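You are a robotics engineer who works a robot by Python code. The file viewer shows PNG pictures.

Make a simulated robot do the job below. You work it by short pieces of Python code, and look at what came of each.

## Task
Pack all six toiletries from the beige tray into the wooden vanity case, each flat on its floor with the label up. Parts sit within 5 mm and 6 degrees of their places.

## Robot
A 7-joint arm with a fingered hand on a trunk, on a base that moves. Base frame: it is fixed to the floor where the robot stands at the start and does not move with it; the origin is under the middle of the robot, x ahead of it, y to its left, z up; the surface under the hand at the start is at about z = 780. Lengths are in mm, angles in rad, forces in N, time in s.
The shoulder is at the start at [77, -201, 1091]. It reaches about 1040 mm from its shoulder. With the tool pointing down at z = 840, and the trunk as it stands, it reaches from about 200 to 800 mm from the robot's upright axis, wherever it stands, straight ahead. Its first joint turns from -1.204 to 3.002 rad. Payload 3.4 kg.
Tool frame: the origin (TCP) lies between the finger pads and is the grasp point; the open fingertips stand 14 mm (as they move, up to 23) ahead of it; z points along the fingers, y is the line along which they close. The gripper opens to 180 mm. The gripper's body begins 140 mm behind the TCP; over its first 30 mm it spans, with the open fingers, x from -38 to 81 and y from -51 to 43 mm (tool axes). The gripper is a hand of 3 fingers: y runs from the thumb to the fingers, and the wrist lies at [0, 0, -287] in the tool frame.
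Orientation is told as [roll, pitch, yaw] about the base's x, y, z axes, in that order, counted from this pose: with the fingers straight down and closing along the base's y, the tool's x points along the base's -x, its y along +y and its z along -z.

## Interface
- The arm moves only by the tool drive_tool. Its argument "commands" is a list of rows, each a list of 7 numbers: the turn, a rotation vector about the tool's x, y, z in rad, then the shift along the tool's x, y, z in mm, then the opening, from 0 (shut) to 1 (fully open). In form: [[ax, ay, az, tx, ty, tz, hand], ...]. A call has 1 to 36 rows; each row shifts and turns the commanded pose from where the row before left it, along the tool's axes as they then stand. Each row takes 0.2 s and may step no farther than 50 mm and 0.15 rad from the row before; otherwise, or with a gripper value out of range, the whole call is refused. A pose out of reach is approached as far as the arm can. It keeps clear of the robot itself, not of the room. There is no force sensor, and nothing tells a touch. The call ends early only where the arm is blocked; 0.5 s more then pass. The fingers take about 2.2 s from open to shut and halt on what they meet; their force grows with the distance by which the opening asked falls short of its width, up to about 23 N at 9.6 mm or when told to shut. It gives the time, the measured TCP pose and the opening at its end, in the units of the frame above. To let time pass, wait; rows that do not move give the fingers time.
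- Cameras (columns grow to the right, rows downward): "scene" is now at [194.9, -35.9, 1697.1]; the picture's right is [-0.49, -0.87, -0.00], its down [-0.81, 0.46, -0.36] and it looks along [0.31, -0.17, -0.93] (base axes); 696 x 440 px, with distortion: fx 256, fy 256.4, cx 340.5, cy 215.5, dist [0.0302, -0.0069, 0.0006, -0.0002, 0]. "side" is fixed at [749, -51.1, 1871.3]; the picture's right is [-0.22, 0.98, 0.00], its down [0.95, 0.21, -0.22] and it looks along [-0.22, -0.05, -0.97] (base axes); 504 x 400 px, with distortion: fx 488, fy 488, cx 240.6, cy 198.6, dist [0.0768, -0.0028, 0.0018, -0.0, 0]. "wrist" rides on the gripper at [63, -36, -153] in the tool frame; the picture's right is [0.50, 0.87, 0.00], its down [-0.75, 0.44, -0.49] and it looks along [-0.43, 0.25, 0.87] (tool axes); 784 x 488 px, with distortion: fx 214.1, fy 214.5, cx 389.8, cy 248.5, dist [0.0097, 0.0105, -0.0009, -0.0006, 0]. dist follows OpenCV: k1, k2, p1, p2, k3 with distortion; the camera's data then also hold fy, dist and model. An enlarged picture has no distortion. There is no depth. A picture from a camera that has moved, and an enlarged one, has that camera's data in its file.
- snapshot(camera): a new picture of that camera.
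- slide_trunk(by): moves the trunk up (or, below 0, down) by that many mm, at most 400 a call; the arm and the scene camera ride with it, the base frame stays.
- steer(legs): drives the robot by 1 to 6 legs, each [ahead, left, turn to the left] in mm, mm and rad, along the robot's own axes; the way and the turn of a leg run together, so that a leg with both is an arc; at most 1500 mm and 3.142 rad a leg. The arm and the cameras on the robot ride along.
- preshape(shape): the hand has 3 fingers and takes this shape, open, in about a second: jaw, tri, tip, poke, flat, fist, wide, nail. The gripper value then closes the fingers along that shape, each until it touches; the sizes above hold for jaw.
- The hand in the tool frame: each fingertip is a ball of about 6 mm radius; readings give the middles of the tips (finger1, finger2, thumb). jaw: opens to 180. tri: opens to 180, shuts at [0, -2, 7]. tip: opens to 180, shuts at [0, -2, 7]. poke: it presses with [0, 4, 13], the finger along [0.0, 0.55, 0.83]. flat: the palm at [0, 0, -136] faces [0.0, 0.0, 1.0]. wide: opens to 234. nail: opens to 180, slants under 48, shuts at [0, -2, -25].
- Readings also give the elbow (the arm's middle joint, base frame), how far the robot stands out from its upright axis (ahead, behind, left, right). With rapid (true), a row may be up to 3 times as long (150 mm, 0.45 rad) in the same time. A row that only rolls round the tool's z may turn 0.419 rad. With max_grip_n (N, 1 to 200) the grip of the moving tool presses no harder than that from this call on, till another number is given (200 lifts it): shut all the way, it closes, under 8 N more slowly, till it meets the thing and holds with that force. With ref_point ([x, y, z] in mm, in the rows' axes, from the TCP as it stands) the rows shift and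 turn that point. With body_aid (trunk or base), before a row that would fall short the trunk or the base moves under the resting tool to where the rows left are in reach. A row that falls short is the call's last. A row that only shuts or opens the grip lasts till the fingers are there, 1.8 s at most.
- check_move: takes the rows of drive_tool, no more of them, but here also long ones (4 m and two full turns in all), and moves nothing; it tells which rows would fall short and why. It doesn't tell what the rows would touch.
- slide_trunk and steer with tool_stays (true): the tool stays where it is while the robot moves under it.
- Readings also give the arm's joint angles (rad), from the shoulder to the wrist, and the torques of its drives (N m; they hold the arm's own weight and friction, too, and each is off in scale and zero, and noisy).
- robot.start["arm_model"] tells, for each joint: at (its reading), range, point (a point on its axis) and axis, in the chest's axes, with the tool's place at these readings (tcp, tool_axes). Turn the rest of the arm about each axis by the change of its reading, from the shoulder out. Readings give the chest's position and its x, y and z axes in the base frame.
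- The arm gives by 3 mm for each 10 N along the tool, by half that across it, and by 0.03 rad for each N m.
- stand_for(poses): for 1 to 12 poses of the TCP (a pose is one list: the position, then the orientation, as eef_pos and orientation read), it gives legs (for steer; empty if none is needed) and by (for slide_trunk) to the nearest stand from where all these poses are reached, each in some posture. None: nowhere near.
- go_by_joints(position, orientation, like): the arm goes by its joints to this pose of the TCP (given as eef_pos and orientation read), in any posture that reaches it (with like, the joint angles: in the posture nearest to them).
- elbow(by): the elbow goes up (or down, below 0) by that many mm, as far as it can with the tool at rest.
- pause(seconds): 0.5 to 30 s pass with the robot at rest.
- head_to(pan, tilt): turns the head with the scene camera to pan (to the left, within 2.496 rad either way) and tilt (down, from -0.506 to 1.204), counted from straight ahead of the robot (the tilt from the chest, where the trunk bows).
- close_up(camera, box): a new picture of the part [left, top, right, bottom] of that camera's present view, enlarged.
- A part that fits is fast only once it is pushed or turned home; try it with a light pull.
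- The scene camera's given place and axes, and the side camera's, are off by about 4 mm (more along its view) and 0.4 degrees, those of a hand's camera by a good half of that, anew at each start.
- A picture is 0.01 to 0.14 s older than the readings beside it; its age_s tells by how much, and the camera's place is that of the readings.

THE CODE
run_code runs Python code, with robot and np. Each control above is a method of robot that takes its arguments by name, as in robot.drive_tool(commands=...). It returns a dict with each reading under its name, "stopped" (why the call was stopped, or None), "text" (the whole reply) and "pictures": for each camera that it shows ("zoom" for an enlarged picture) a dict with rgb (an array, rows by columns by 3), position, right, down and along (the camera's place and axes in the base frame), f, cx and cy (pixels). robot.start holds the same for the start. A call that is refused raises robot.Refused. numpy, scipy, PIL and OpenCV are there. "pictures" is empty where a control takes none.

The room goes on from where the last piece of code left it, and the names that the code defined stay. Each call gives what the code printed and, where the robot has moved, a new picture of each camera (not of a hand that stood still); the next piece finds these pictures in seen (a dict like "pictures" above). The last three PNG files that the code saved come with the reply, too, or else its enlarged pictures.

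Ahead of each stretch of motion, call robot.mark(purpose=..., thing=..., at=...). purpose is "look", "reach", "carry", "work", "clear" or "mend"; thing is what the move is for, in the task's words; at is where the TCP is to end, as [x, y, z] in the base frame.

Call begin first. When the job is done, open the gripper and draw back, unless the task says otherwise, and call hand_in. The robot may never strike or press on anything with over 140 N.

Request:
begin()

```text
The code runs in /workdir/runs/start0.
time: 0.0
eef_pos: [460.9, -247.2, 1080.9]
orientation: [0.001, 0.003, 0.0]
finger_gap: 179.8
shape: jaw
fingertips: [[82.9, 47.7, 6.9], [-82.8, 48.2, 6.5], [-0.1, -96.2, 6.9]]
joint angles: [2.279, 0.997, -1.489, 1.761, -1.173, 2.011, 2.436]
joint torques: [12.99, -4.77, 8.37, -2.35, 0.84, 0.03, 0.16]
elbow: [278.8, -509.2, 1209.0]
trunk travel left (down, up): [-200.0, 342.0]
robot x, y, heading: [2.3, 0.9, -0.001]
stands out: [570.0, 256.0, 238.0, 587.0]
chest position: [61.5, -5.3, 1094.4]
chest axes: [[0.9809, 0.001, -0.1946], [0.0, 1.0, 0.0049], [0.1946, -0.0048, 0.9809]]
head pan, tilt: [-0.513, 1.201]
at 0 s; pictures: scene, wrist, side
```

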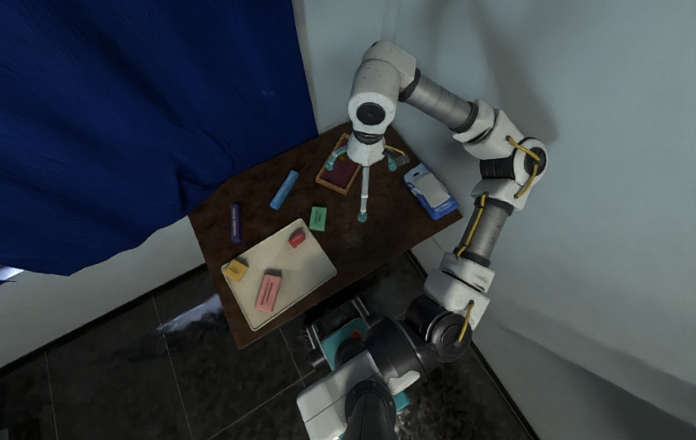

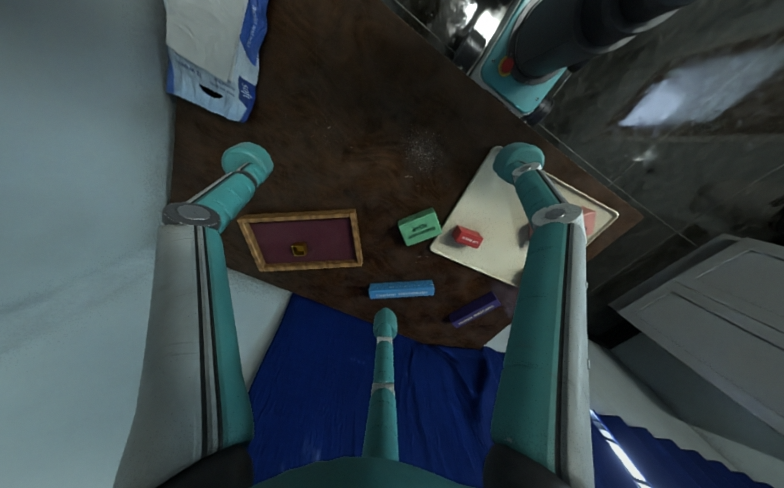

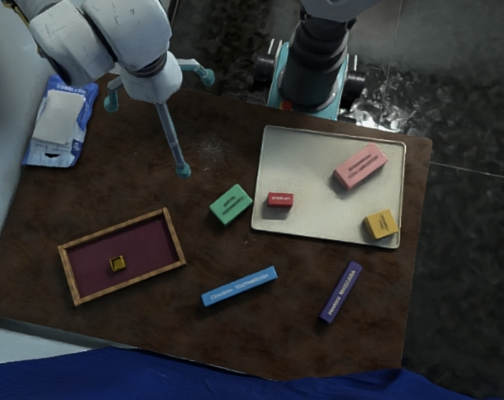

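```python
print(robot.start.keys())
print(robot.start['text'])
print(robot.start['arm_model'])
r=robot.close_up(camera='side',box=[45,195,205,315])
print(r.keys()); print({k:v for k,v in r['pictures']['zoom'].items() if k!='rgb'}, r['pictures']['zoom']['rgb'].shape)
r2=robot.close_up(camera='side',box=[240,110,420,260])
r3=robot.close_up(camera='side',box=[190,170,380,335])
```

```text
dict_keys(['stopped', 'text', 'time', 'eef_pos', 'orientation', 'finger_gap', 'shape', 'fingertips', 'joint angles', 'joint torques', 'elbow', 'trunk travel left (down, up)', 'robot x, y, heading', 'stands out', 'chest position', 'chest axes', 'head pan, tilt', 'pictures', 'arm_model'])
time: 0.0
eef_pos: [460.9, -247.2, 1080.9]
orientation: [0.001, 0.003, 0.0]
finger_gap: 179.8
shape: jaw
fingertips: [[82.9, 47.7, 6.9], [-82.8, 48.2, 6.5], [-0.1, -96.2, 6.9]]
joint angles: [2.279, 0.997, -1.489, 1.761, -1.173, 2.011, 2.436]
joint torques: [12.99, -4.77, 8.37, -2.35, 0.84, 0.03, 0.16]
elbow: [278.8, -509.2, 1209.0]
trunk travel left (down, up): [-200.0, 342.0]
robot x, y, heading: [2.3, 0.9, -0.001]
stands out: [570.0, 256.0, 238.0, 587.0]
chest position: [61.5, -5.3, 1094.4]
chest axes: [[0.9809, 0.001, -0.1946], [0.0, 1.0, 0.0049], [0.1946, -0.0048, 0.9809]]
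head pan, tilt: [-0.513, 1.201]
{'at': [2.27888, 0.99641, -1.48877, 1.76156, -1.17356, 2.01097, 2.43613], 'range': [[-1.15192, 2.96706], [-0.40143, 2.56563], [-2.56563, 2.56563], [0.03491, 2.51327], [-2.86234, 2.86234], [-2.00713, 2.00713], [-3.00197, 3.00197]], 'point': [[15.8, -120.7, 0.6], [15.7, -195.6, 1.0], [63.1, -292.4, 42.4], [192.4, -500.7, 158.6], [264.8, -445.0, 233.4], [334.2, -234.6, 350.3], [345.1, -235.2, 296.4]], 'axis': [[-0.001, -1.0, 0.0048], [0.6532, -0.0042, -0.7572], [0.4107, -0.8382, 0.3589], [-0.7031, -0.0404, 0.71], [0.4921, 0.693, 0.5268], [-0.7453, 0.6481, -0.1563], [0.1972, -0.0096, -0.9803]], 'slides': [False, False, False, False, False, False, False], 'tcp': [390.8, -237.4, 68.8], 'tool_axes': [[-0.9804, -0.0004, -0.1972], [0.0015, 1.0, -0.0095], [0.1972, -0.0096, -0.9803]]}
dict_keys(['stopped', 'text', '3.19 times; it has an f, cx and cy of its own', 'pictures'])
{'position': array([ 749. ,  -51.1, 1871.3]), 'right': array([-0.219 ,  0.9757,  0.    ]), 'down': array([ 0.9508,  0.2134, -0.2247]), 'along': array([-0.2192, -0.0492, -0.9744]), 'f': 1557.4, 'cx': 616.8, 'cy': 19.0, 'age_s': 0.108} (396, 504, 3)
at 0 s; pictures: 002_zoom.png, 003_zoom.png, 004_zoom.png
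```

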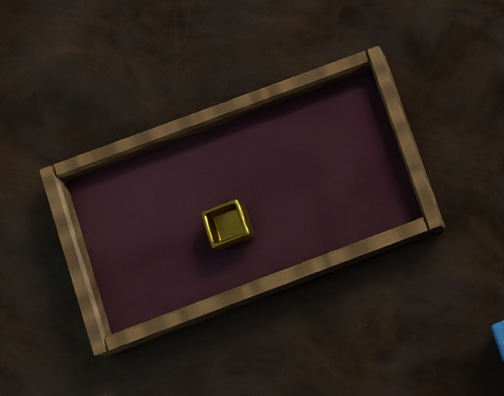

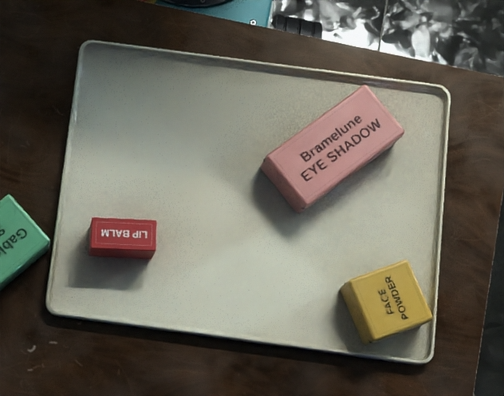

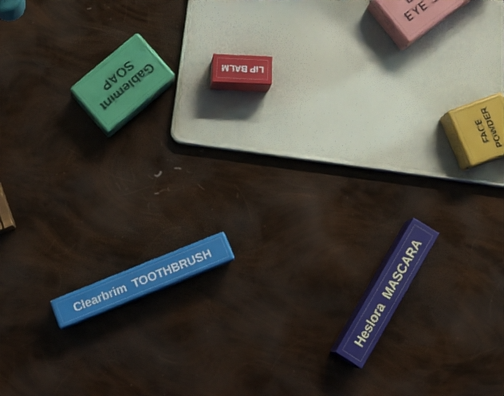

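```python
import pickle, cv2
from PIL import Image
Z={}
def zoom(name,cam,box):
    r=robot.close_up(camera=cam,box=[int(b) for b in box])
    p=r['pictures']['zoom']; Z[name]=p
    Image.fromarray(p['rgb']).save(f'z_{name}.png')
    return p
def cbox(cam,u,v,z=6):
    W,H={'side':(504,400),'scene':(696,440),'wrist':(784,488)}[cam]
    w,h=W/z,H/z
    return [u-w/2,v-h/2,u+w/2,v+h/2]
for k,p in robot.start['pictures'].items():
    print(k,{a:b for a,b in p.items() if a!='rgb'})
zoom('case_scene','scene',cbox('scene',345,165))
zoom('case_wrist','wrist',[228,190,380,285])
zoom('tray_scene','scene',[210,205,350,325])
```

```text
scene {'position': array([ 194.9,  -35.9, 1697.1]), 'right': array([-0.4903, -0.8715, -0.0025]), 'down': array([-0.8136,  0.4587, -0.3571]), 'along': array([ 0.3124, -0.1731, -0.934 ]), 'f': 256.0, 'cx': 340.5, 'cy': 215.5, 'fy': 256.4, 'dist': array([ 0.0302, -0.0069,  0.0006, -0.0002,  0.    ]), 'model': 'radial', 'age_s': 0.044}
wrist {'position': array([ 397.7, -286.1, 1232.4]), 'right': array([-0.4993,  0.8665,  0.0013]), 'down': array([0.7553, 0.4344, 0.4909]), 'along': array([ 0.4247,  0.2461, -0.8712]), 'f': 214.1, 'cx': 389.8, 'cy': 248.5, 'fy': 214.5, 'dist': array([ 0.0097,  0.0105, -0.0009, -0.0006,  0.    ]), 'model': 'radial', 'age_s': 0.051}
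side {'position': array([ 749. ,  -51.1, 1871.3]), 'right': array([-0.219 ,  0.9757,  0.    ]), 'down': array([ 0.9508,  0.2134, -0.2247]), 'along': array([-0.2192, -0.0492, -0.9744]), 'f': 488.0, 'cx': 240.6, 'cy': 198.6, 'fy': 488.0, 'dist': array([ 0.0768, -0.0028,  0.0018, -0.    ,  0.    ]), 'model': 'radial', 'age_s': 0.108}
at 0 s; pictures: z_case_scene.png, z_case_wrist.png, z_tray_scene.png
```

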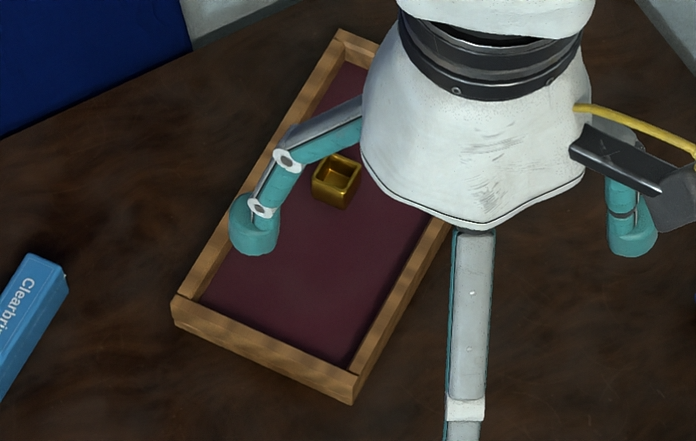

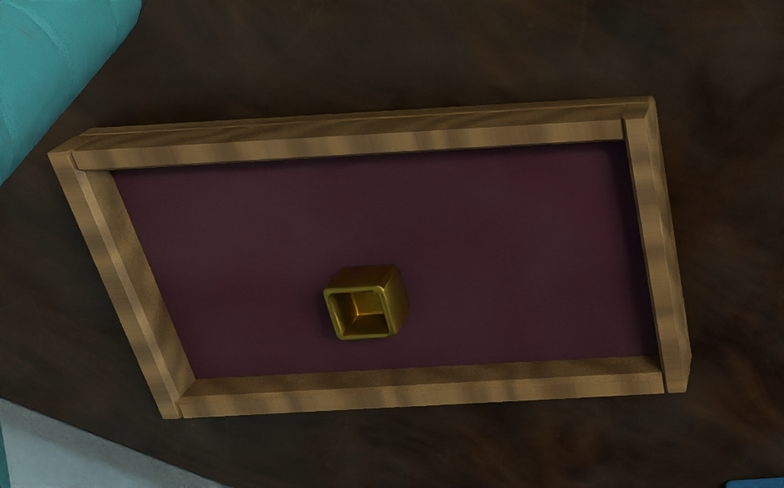

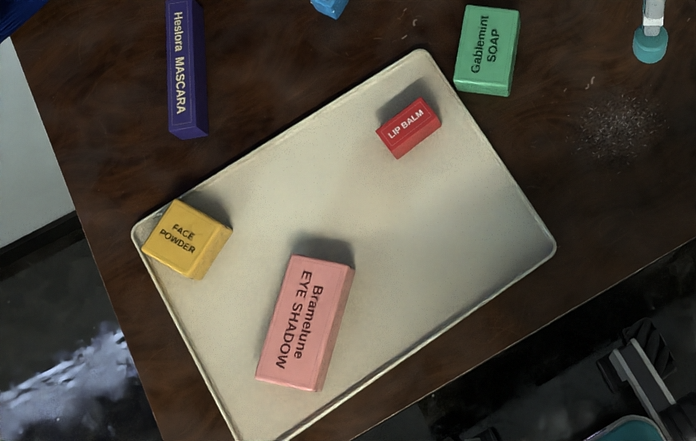

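```python
cent={'side':{'soap':(231,205),'lip':(280,200),'eye':(360,166),'pow':(381,224),'tooth':(239,286),'masc':(342,292),'caseL':(85,268),'caseR':(160,245)},
'scene':{'soap':(318,218),'lip':(297,238),'eye':(268,291),'pow':(235,270),'tooth':(284,189),'masc':(236,223),'case':(340,165)},
'wrist':{'soap':(420,227),'lip':(467,237),'tooth':(401,290),'masc':(474,310),'case':(302,240)}}
for cam in cent:
    for n,(u,v) in cent[cam].items():
        zoom(f'{n}_{cam}',cam,cbox(cam,u,v))
zoom('case_side','side',[50,198,195,313])
pickle.dump(Z,open('Z.pkl','wb'))
def montage(names,fn,cols=3,s=1):
    ims=[Z[n]['rgb'] for n in names]
    h=max(i.shape[0] for i in ims); w=max(i.shape[1] for i in ims)
    rows=(len(ims)+cols-1)//cols
    M=np.zeros((rows*h,cols*w,3),np.uint8)
    for k,i in enumerate(ims):
        M[(k//cols)*h:(k//cols)*h+i.shape[0],(k%cols)*w:(k%cols)*w+i.shape[1]]=i
    Image.fromarray(M).save(fn)
names=['soap','lip','eye','pow','tooth','masc']
montage([n+'_side' for n in names],'m1.png')
montage([n+'_scene' for n in names],'m2.png',cols=2)
montage([n+'_wrist' for n in ['soap','lip','tooth','masc']],'m3.png',cols=2)
for k in Z: print(k,Z[k]['rgb'].shape,Z[k]['f'],Z[k]['cx'],Z[k]['cy'])
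```

```text
case_scene (441, 696, 3) 1539.1 350.8 525.7
case_wrist (488, 784, 3) 1294.2 921.3 298.0
tray_scene (441, 696, 3) 946.9 569.8 38.6
soap_side (396, 504, 3) 2885.0 308.4 162.9
lip_side (396, 504, 3) 2881.5 19.8 192.3
eye_side (396, 504, 3) 2888.6 -450.3 393.0
pow_side (396, 504, 3) 2892.2 -573.3 51.1
tooth_side (396, 504, 3) 2906.5 261.5 -317.3
masc_side (396, 504, 3) 2899.3 -346.0 -349.7
caseL_side (396, 504, 3) 2895.7 1165.1 -206.6
caseR_side (396, 504, 3) 2885.0 726.2 -72.6
soap_scene (441, 696, 3) 1539.1 482.5 208.4
lip_scene (441, 696, 3) 1543.3 608.7 88.1
eye_scene (441, 696, 3) 1548.8 783.0 -229.7
pow_scene (441, 696, 3) 1552.0 981.2 -104.3
tooth_scene (441, 696, 3) 1544.4 686.7 382.5
masc_scene (441, 696, 3) 1550.3 974.9 178.0
soap_wrist (488, 784, 3) 1283.4 214.3 375.4
lip_wrist (488, 784, 3) 1288.4 -67.3 316.1
tooth_wrist (488, 784, 3) 1283.4 327.8 -1.2
masc_wrist (488, 784, 3) 1290.1 -109.6 -122.2
case_side (396, 504, 3) 1686.2 655.8 2.5
at 0 s; pictures: m1.png, m2.png, m3.png
```

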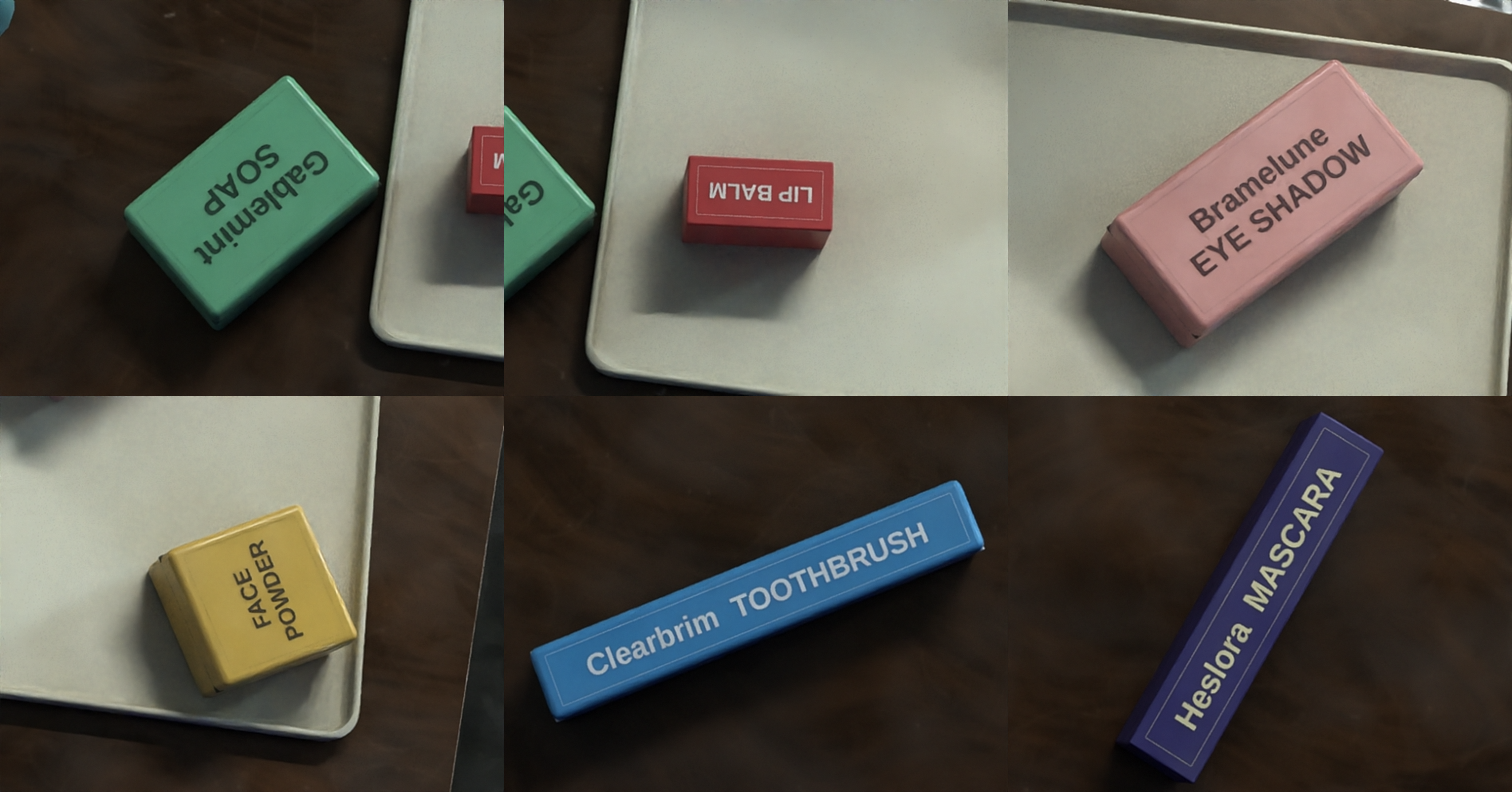

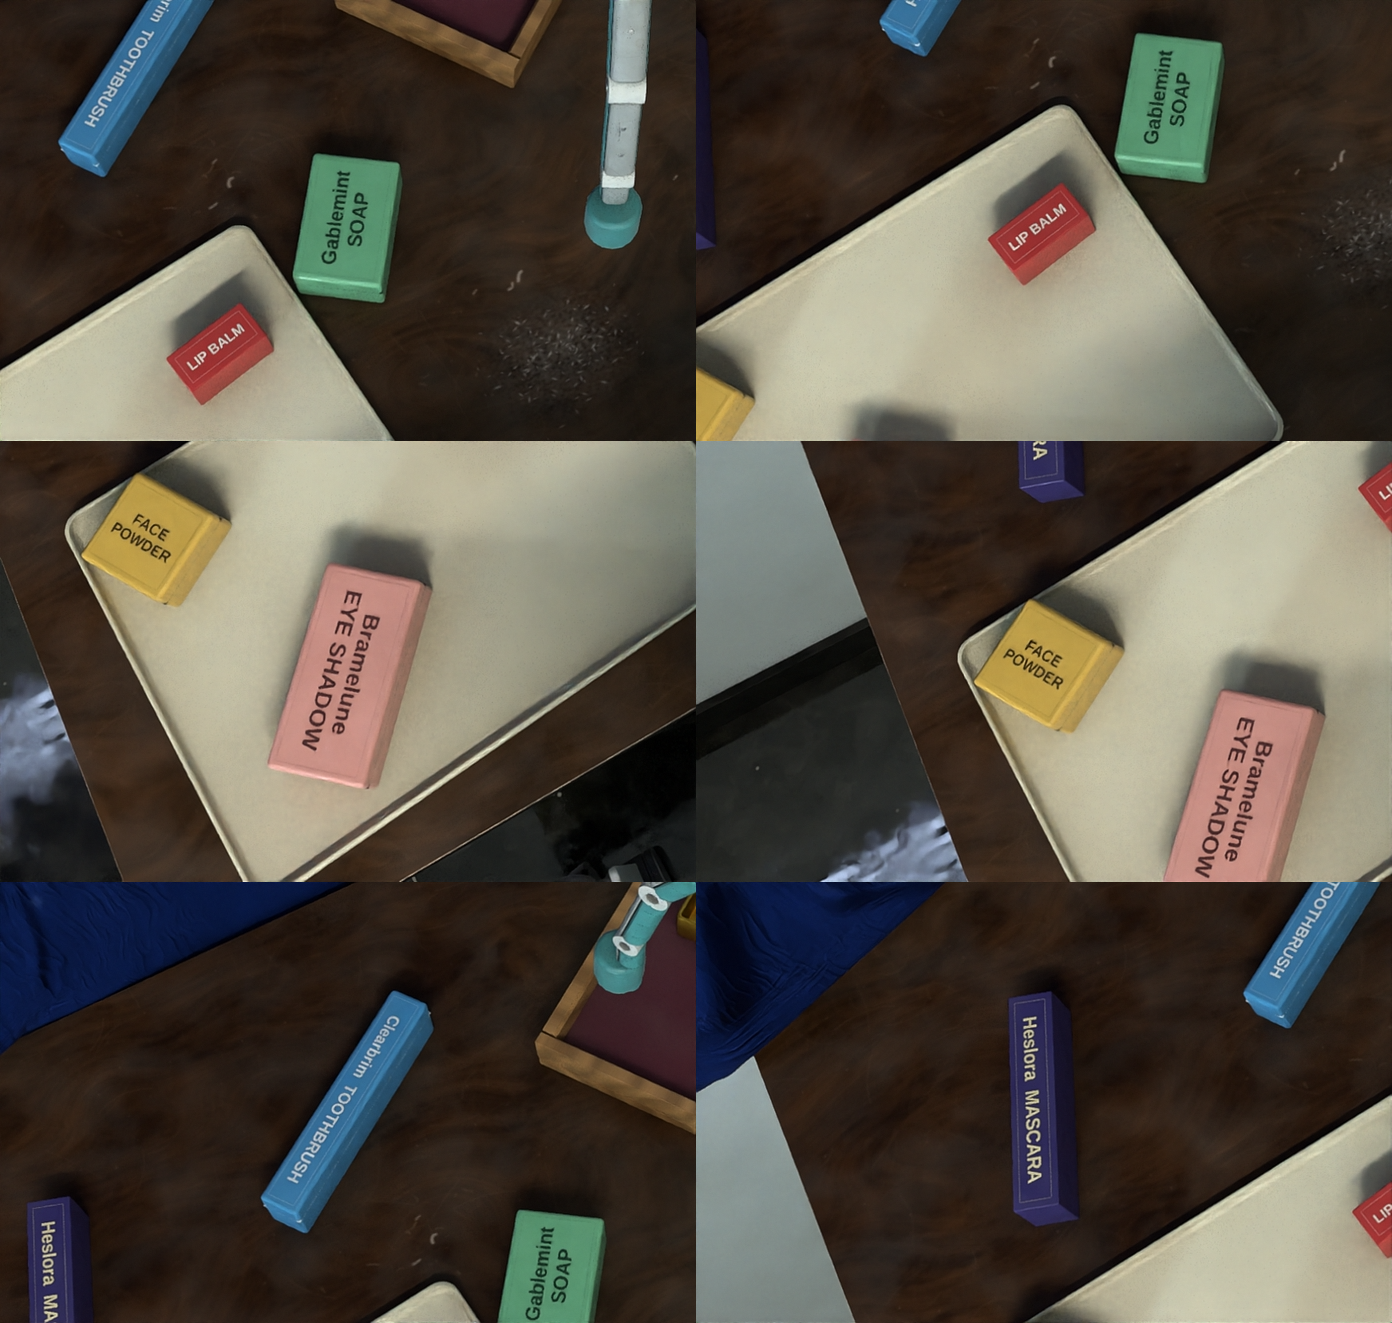

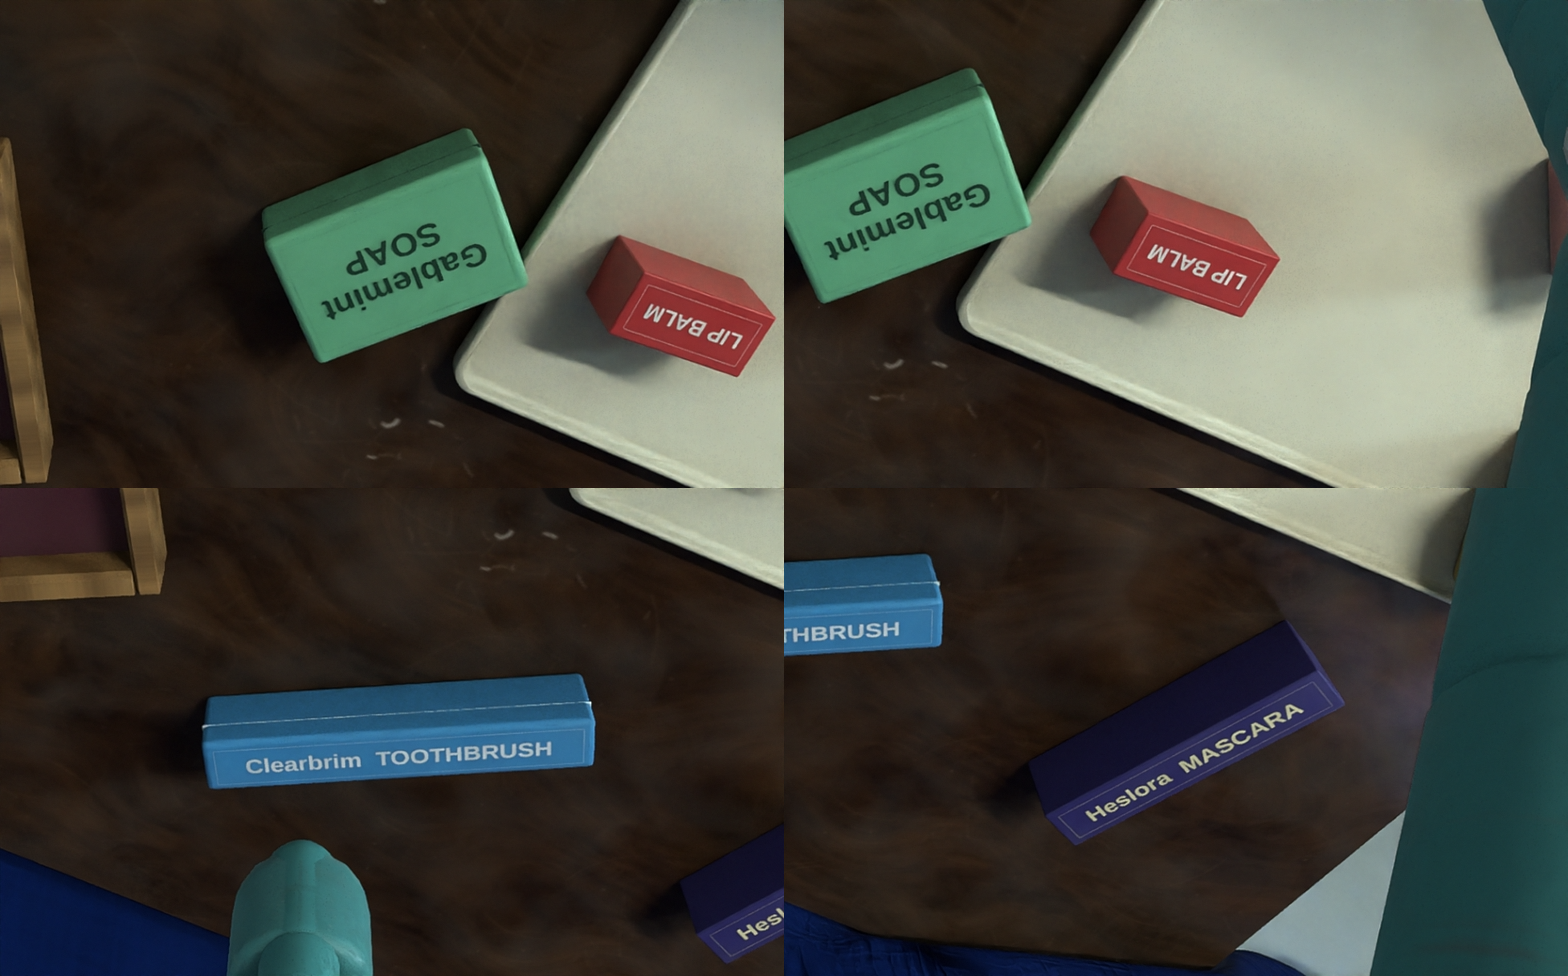

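```python
from scipy.optimize import least_squares
from scipy.spatial.transform import Rotation as Rot
def camR(p):
    R=np.array([p['right'],p['down'],p['along']],float)
    u,s,vt=np.linalg.svd(R); return u@vt
def proj(p,X,d=None):
    X=np.atleast_2d(X); R=camR(p); c=np.array(p['position'],float)
    if d is not None:
        c=c+R.T@d[:3]; R=Rot.from_rotvec(d[3:]).as_matrix()@R
    Y=(X-c)@R.T
    x=Y[:,:2]/Y[:,2:]
    if 'dist' in p and p['dist'] is not None:
        k1,k2,p1,p2,k3=p['dist']; r2=(x**2).sum(1); a,b=x[:,0],x[:,1]
        s=1+k1*r2+k2*r2**2+k3*r2**3
        x=np.stack([a*s+2*p1*a*b+p2*(r2+2*a*a), b*s+p1*(r2+2*b*b)+2*p2*a*b],1)
    return x*np.array([p['f'],p.get('fy',p['f'])])+np.array([p['cx'],p['cy']])
def ray(p,uv,d=None):
    R=camR(p); c=np.array(p['position'],float)
    if d is not None:
        c=c+R.T@d[:3]; R=Rot.from_rotvec(d[3:]).as_matrix()@R
    if 'dist' in p:
        K=np.array([[p['f'],0,p['cx']],[0,p.get('fy',p['f']),p['cy']],[0,0,1]])
        x=cv2.undistortPoints(np.array([[uv]],float),K,np.array(p['dist']))[0,0]
    else: x=(np.array(uv,float)-[p['cx'],p['cy']])/p['f']
    v=R.T@np.array([x[0],x[1],1]); return c,v/np.linalg.norm(v)
def onz(p,uv,z,d=None):
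    c,v=ray(p,uv,d); return c+v*(z-c[2])/v[2]
def tri(obs,D=None):
    A=np.zeros((3,3));b=np.zeros(3);rs=[]
    for n,uv in obs:
        c,v=ray(Z[n],uv,None if D is None else D[n.split('_')[-1]]); M=np.eye(3)-np.outer(v,v);A+=M;b+=M@c;rs.append((c,M))
    X=np.linalg.solve(A,b); return X,[round(float(np.linalg.norm(M@(X-c))),1) for c,M in rs]
P={
'lip':[[('lip_side',(185,155)),('lip_scene',(366,183)),('lip_wrist',(364,208))],
       [('lip_side',(329,162)),('lip_scene',(292,238)),('lip_wrist',(495,258))],
       [('lip_side',(328,232)),('lip_scene',(311,267)),('lip_wrist',(459,317))],
       [('lip_side',(182,225)),('lip_scene',(384,211)),('lip_wrist',(328,273))]]}
# corner order differs between views; try by plane first
tops={'lip':{'side':[(185,155),(329,162),(328,232),(182,225)],'scene':[(366,183),(292,238),(311,267),(384,211)],'wrist':[(364,208),(495,258),(459,317),(328,273)]},
'soap':{'side':[(288,75),(380,183),(216,323),(123,212)],'scene':[(314,153),(401,162),(384,287),(293,277)],'wrist':[(486,168),(527,284),(320,364),(268,250)]},
'eye':{'side':[(327,59),(416,168),(197,334),(106,221)],'scene':[(329,123),(418,142),(361,342),(267,325)]},
'pow':{'side':[(298,108),(358,241),(224,287),(168,156)],'scene':[(337,158),(407,199),(350,279),(279,240)]},
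'tooth':{'side':[(25,254),(455,83),(481,148),(53,319)],'scene':[(393,108),(420,122),(291,330),(260,314)],'wrist':[(204,252),(594,230),(593,277),(210,301)]},
'masc':{'side':[(315,16),(376,53),(186,386),(124,347)],'scene':[(313,115),(346,111),(354,322),(317,328)],'wrist':[(533,183),(559,214),(292,357),(264,326)]}}
for n in tops:
    for cam in tops[n]:
        X=np.array([onz(Z[f'{n}_{cam}'],uv,815) for uv in tops[n][cam]])
        print(n,cam,X[:,:2].mean(0).round(1),[round(float(np.linalg.norm(X[i]-X[i-1])),1) for i in range(4)],X[:,:2].round(0).tolist())
    obs=[(f'{n}_{cam}',proj(Z[f'{n}_{cam}'],np.array([onz(Z[f'{n}_{cam}'],uv,815) for uv in tops[n][cam]]).mean(0))[0]) for cam in tops[n]]
    print('  tri',tri(obs))
X=np.array([onz(Z['case_side'],uv,805) for uv in [(0,0)]])
Image.fromarray(cv2.resize(np.hstack([Z['caseL_side']['rgb'],Z['caseR_side']['rgb']]),None,fx=1.6,fy=1.6,interpolation=cv2.INTER_CUBIC)).save('a.png')
Image.fromarray(cv2.resize(Z['case_wrist']['rgb'],None,fx=2,fy=2,interpolation=cv2.INTER_CUBIC)).save('b.png')
Image.fromarray(cv2.resize(Z['case_side']['rgb'],None,fx=3,fy=3,interpolation=cv2.INTER_CUBIC)).save('c.png')
```

```text
lip side [492.3 -17.7] [27.1, 54.3, 27.0, 54.8] [[484.0, -47.0], [474.0, 7.0], [501.0, 12.0], [510.0, -42.0]]
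lip scene [493.1 -17.6] [21.0, 53.8, 21.5, 53.3] [[508.0, -43.0], [499.0, 10.0], [478.0, 8.0], [487.0, -45.0]]
lip wrist [495.6 -27.8] [27.5, 54.6, 25.9, 54.8] [[487.0, -57.0], [478.0, -3.0], [504.0, 2.0], [514.0, -52.0]]
  tri (array([494.65561914, -19.07898293, 807.59632658]), [4.3, 1.9, 4.7])
soap side [ 529.  -122.1] [81.3, 54.3, 81.1, 54.8] [[480.0, -119.0], [513.0, -77.0], [578.0, -125.0], [545.0, -168.0]]
soap scene [ 524.4 -124.4] [81.8, 54.6, 81.9, 55.4] [[574.0, -126.0], [542.0, -170.0], [475.0, -123.0], [507.0, -78.0]]
soap wrist [ 530.4 -132.9] [80.0, 47.9, 80.0, 50.3] [[484.0, -128.0], [513.0, -90.0], [577.0, -137.0], [548.0, -177.0]]
  tri (array([ 529.74314879, -125.78444009,  804.38933445]), [4.1, 1.3, 5.2])
eye side [376.2 143.6] [109.4, 54.0, 108.8, 54.9] [[317.0, 159.0], [353.0, 199.0], [436.0, 129.0], [399.0, 87.0]]
eye scene [372.6 142.4] [109.0, 51.9, 107.1, 52.0] [[430.0, 127.0], [396.0, 87.0], [316.0, 158.0], [348.0, 198.0]]
  tri (array([373.9032819 , 144.27360195, 808.45613292]), [0.5, 0.5])
pow side [497.9 209.7] [52.8, 53.6, 53.4, 52.2] [[461.0, 218.0], [506.0, 247.0], [534.0, 201.0], [490.0, 173.0]]
pow scene [496.7 209.8] [53.0, 49.1, 51.3, 48.1] [[531.0, 200.0], [489.0, 174.0], [463.0, 219.0], [503.0, 246.0]]
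  tri (array([497.43602609, 210.27678953, 812.90643413]), [0.1, 0.1])
tooth side [697.6 -65.1] [24.9, 165.8, 24.9, 164.4] [[734.0, -141.0], [641.0, -4.0], [662.0, 10.0], [754.0, -126.0]]
tooth scene [697.1 -64. ] [164.2, 21.2, 163.6, 23.0] [[753.0, -126.0], [735.0, -137.0], [641.0, -3.0], [660.0, 10.0]]
tooth wrist [698.2 -77.5] [27.3, 163.0, 25.6, 164.0] [[733.0, -152.0], [642.0, -17.0], [663.0, -3.0], [756.0, -138.0]]
  tri (array([701.10414783, -67.51730599, 806.69353162]), [4.6, 3.3, 6.5])
masc side [661.1 148.5] [138.2, 25.2, 138.2, 25.3] [[592.0, 160.0], [600.0, 184.0], [730.0, 137.0], [722.0, 113.0]]
masc scene [659.  150.9] [138.2, 20.3, 137.5, 21.6] [[728.0, 137.0], [720.0, 119.0], [590.0, 164.0], [598.0, 184.0]]
masc wrist [661.9 134.6] [135.0, 23.8, 136.6, 26.3] [[594.0, 146.0], [602.0, 168.0], [731.0, 124.0], [721.0, 100.0]]
  tri (array([664.49164026, 149.75873674, 804.70598064]), [4.3, 3.2, 6.0])
at 0 s; pictures: a.png, b.png, c.png
```

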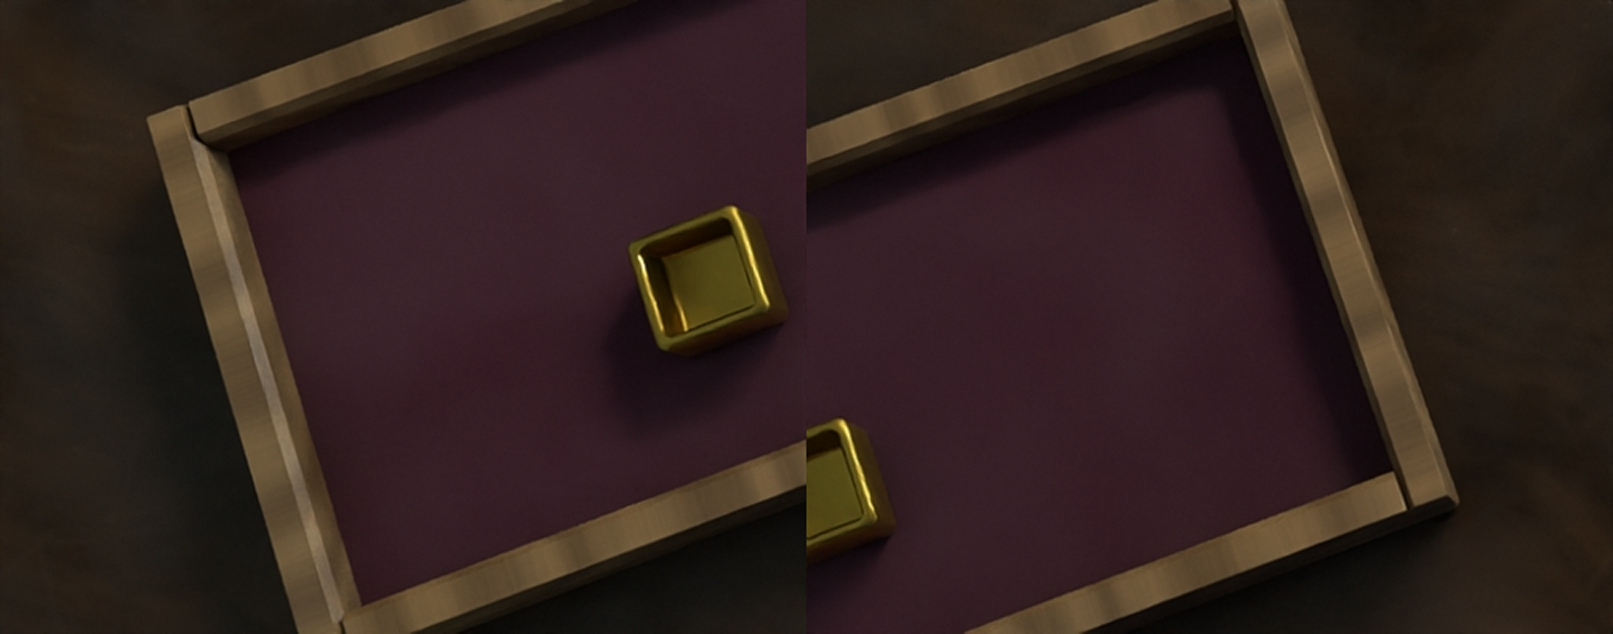

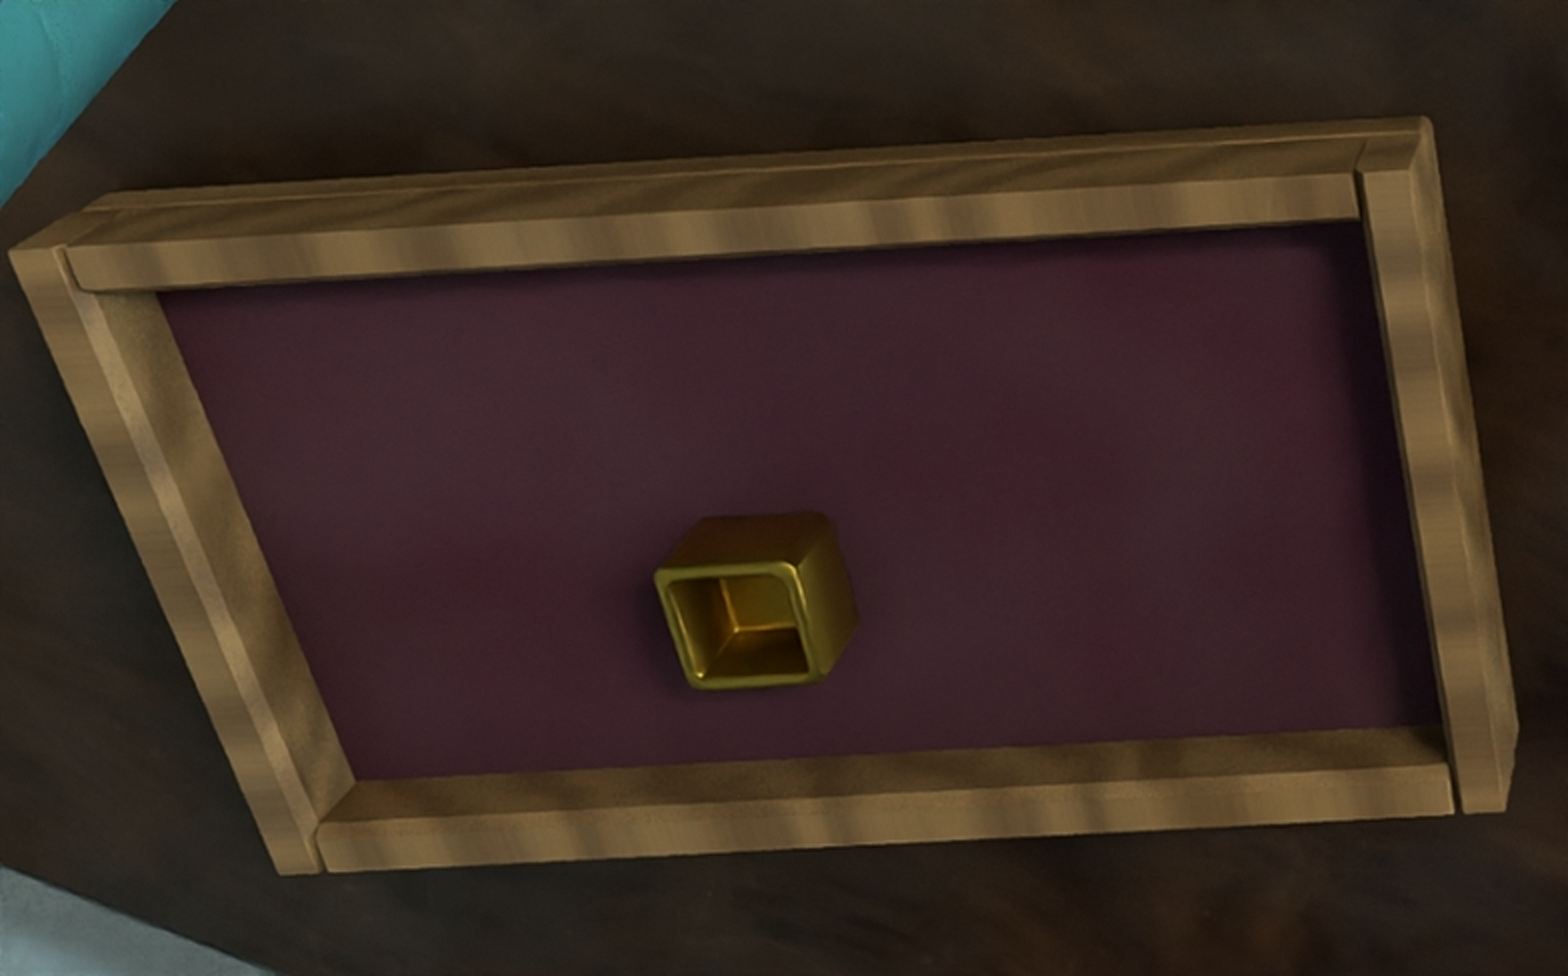

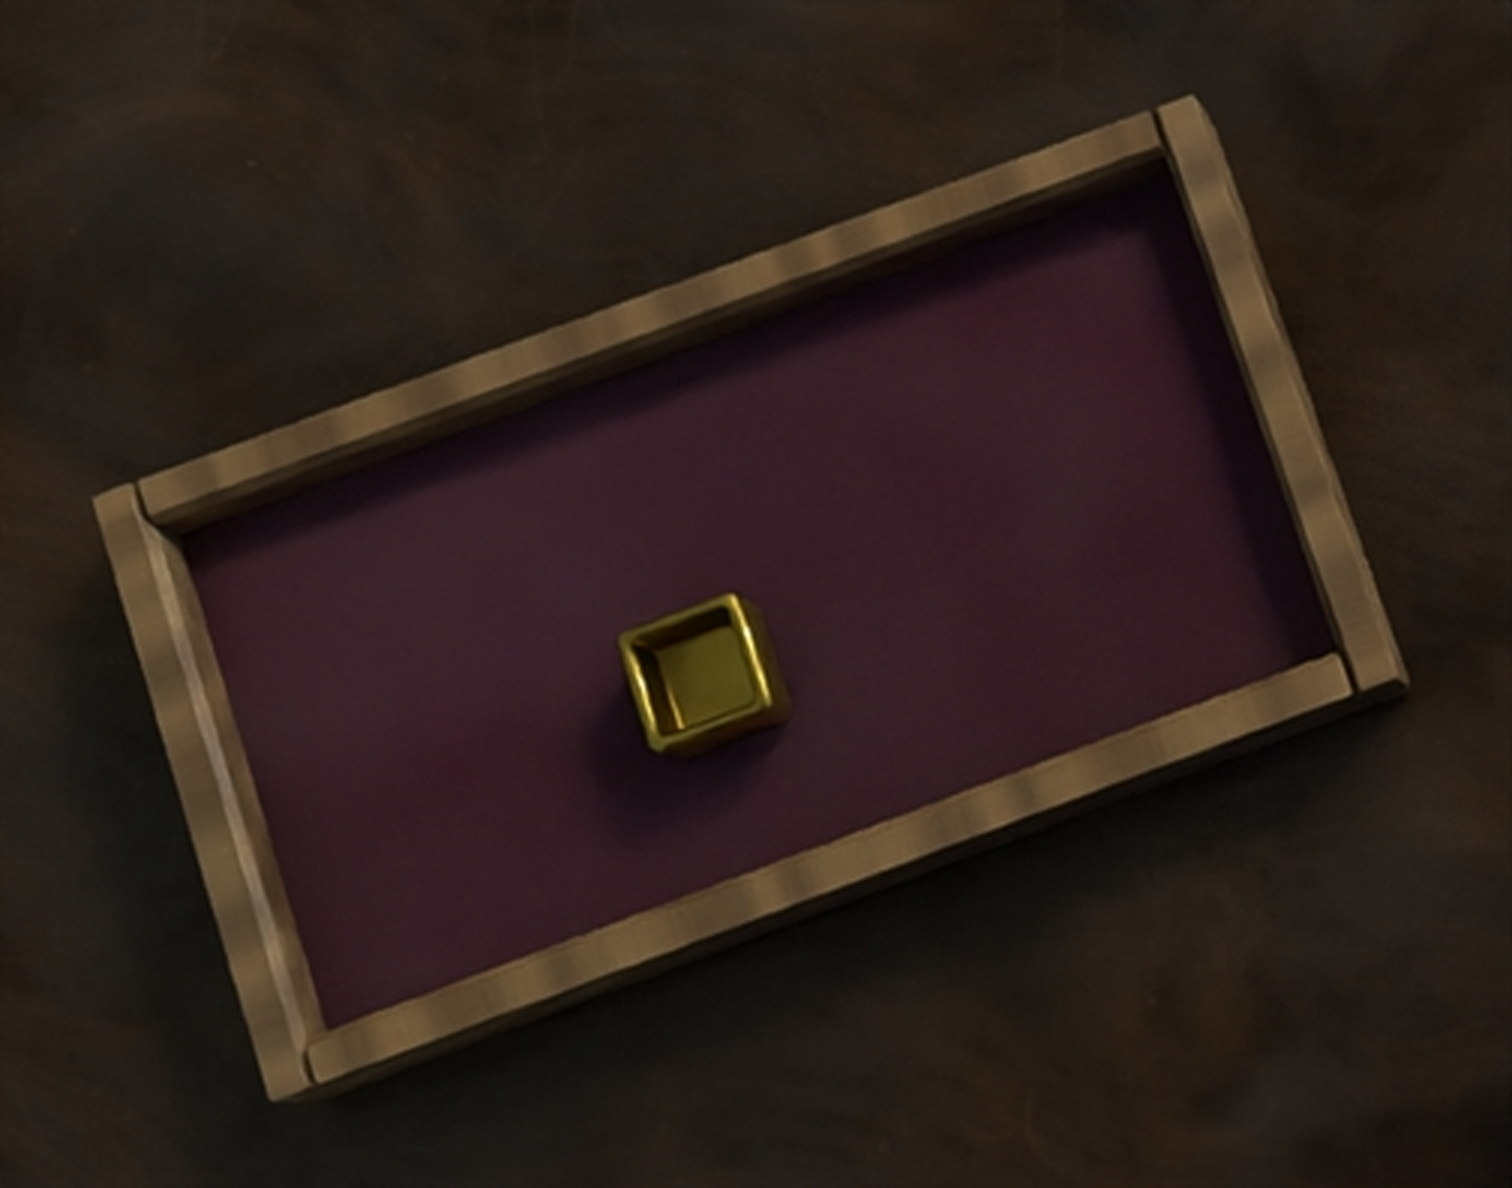

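```python
sizes={'eye':(4,2),'soap':(3,2),'tooth':(6,1),'masc':(5,1),'pow':(2,2),'lip':(2,1)}
sols=[]
def solve(g,left,pl):
    e=np.argwhere(g=='.')
    if len(e)==0: sols.append((g.copy(),dict(pl))); return
    r,c=e[0]
    for n in left:
        for w,h in {sizes[n],sizes[n][::-1]}:
            if c+w<=8 and r+h<=4 and (g[r:r+h,c:c+w]=='.').all():
                g2=g.copy(); g2[r:r+h,c:c+w]=n[0].upper()
                solve(g2,[m for m in left if m!=n],pl+[(n,(int(c),int(r),w,h))])
g=np.full((4,8),'.'); g[2,3]='#'
solve(g,list(sizes),[])
for s,pl in sols: print('\n'.join(''.join(r) for r in s),pl,'\n')
cs=[(93,497),(1193,94),(1401,680),(272,1101)]
X=np.array([onz(Z['case_side'],(np.array(uv)+.5)/3-.5,800) for uv in cs]); print(X,[round(float(np.linalg.norm(X[i]-X[i-1])),1) for i in range(4)])
cw=[(9,253),(1412,170),(1506,811),(278,875)]
for a,b in zip(cs,cw): print(tri([('case_side',(np.array(a)+.5)/3-.5),('case_wrist',(np.array(b)+.5)/2-.5)]))
print(onz(Z['case_side'],(697/3,672/3),805))
```

```text
PPTTTTTT
PPLLEEEE
SSS#EEEE
SSSMMMMM {'pow': (0, 0, 2, 2), 'tooth': (2, 0, 6, 1), 'lip': (2, 1, 2, 1), 'eye': (4, 1, 4, 2), 'soap': (0, 2, 3, 2), 'masc': (3, 3, 5, 1)} 

[[ 699.29434326 -470.88874679  800.        ]
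 [ 563.28070901 -264.82901172  800.        ]
 [ 675.98113595 -190.1203738   800.        ]
 [ 811.37080658 -397.03757129  800.        ]] [134.2, 246.9, 135.2, 247.3]
(array([ 699.4946047 , -470.64920879,  814.04158465]), [4.9, 4.9])
(array([ 566.4415399 , -268.00438622,  808.04764592]), [5.1, 5.1])
(array([ 678.61552587, -194.36971079,  806.00295885]), [5.5, 5.5])
(array([ 811.04213064, -399.17008457,  811.30370354]), [5.5, 5.5])
[ 707.22700167 -333.84749547  805.        ]
at 0 s; pictures: none, as the robot has not moved
```

```python
zoom('f1_side','side',cbox('side',195,78)); zoom('f2_side','side',cbox('side',180,160)); zoom('th_side','side',cbox('side',115,92))
zoom('f1_wrist','wrist',cbox('wrist',530,175)); zoom('th_wrist','wrist',cbox('wrist',235,175)); zoom('f2_wrist','wrist',cbox('wrist',386,340))
zoom('fa_scene','scene',cbox('scene',363,200)); zoom('fb_scene','scene',cbox('scene',365,155))
montage(['f1_side','f2_side','th_side'],'m1.png')
montage(['f1_wrist','th_wrist','f2_wrist'],'m2.png',cols=2)
montage(['fa_scene','fb_scene'],'m3.png',cols=2)
```

```text
at 0 s; pictures: m1.png, m2.png, m3.png
```

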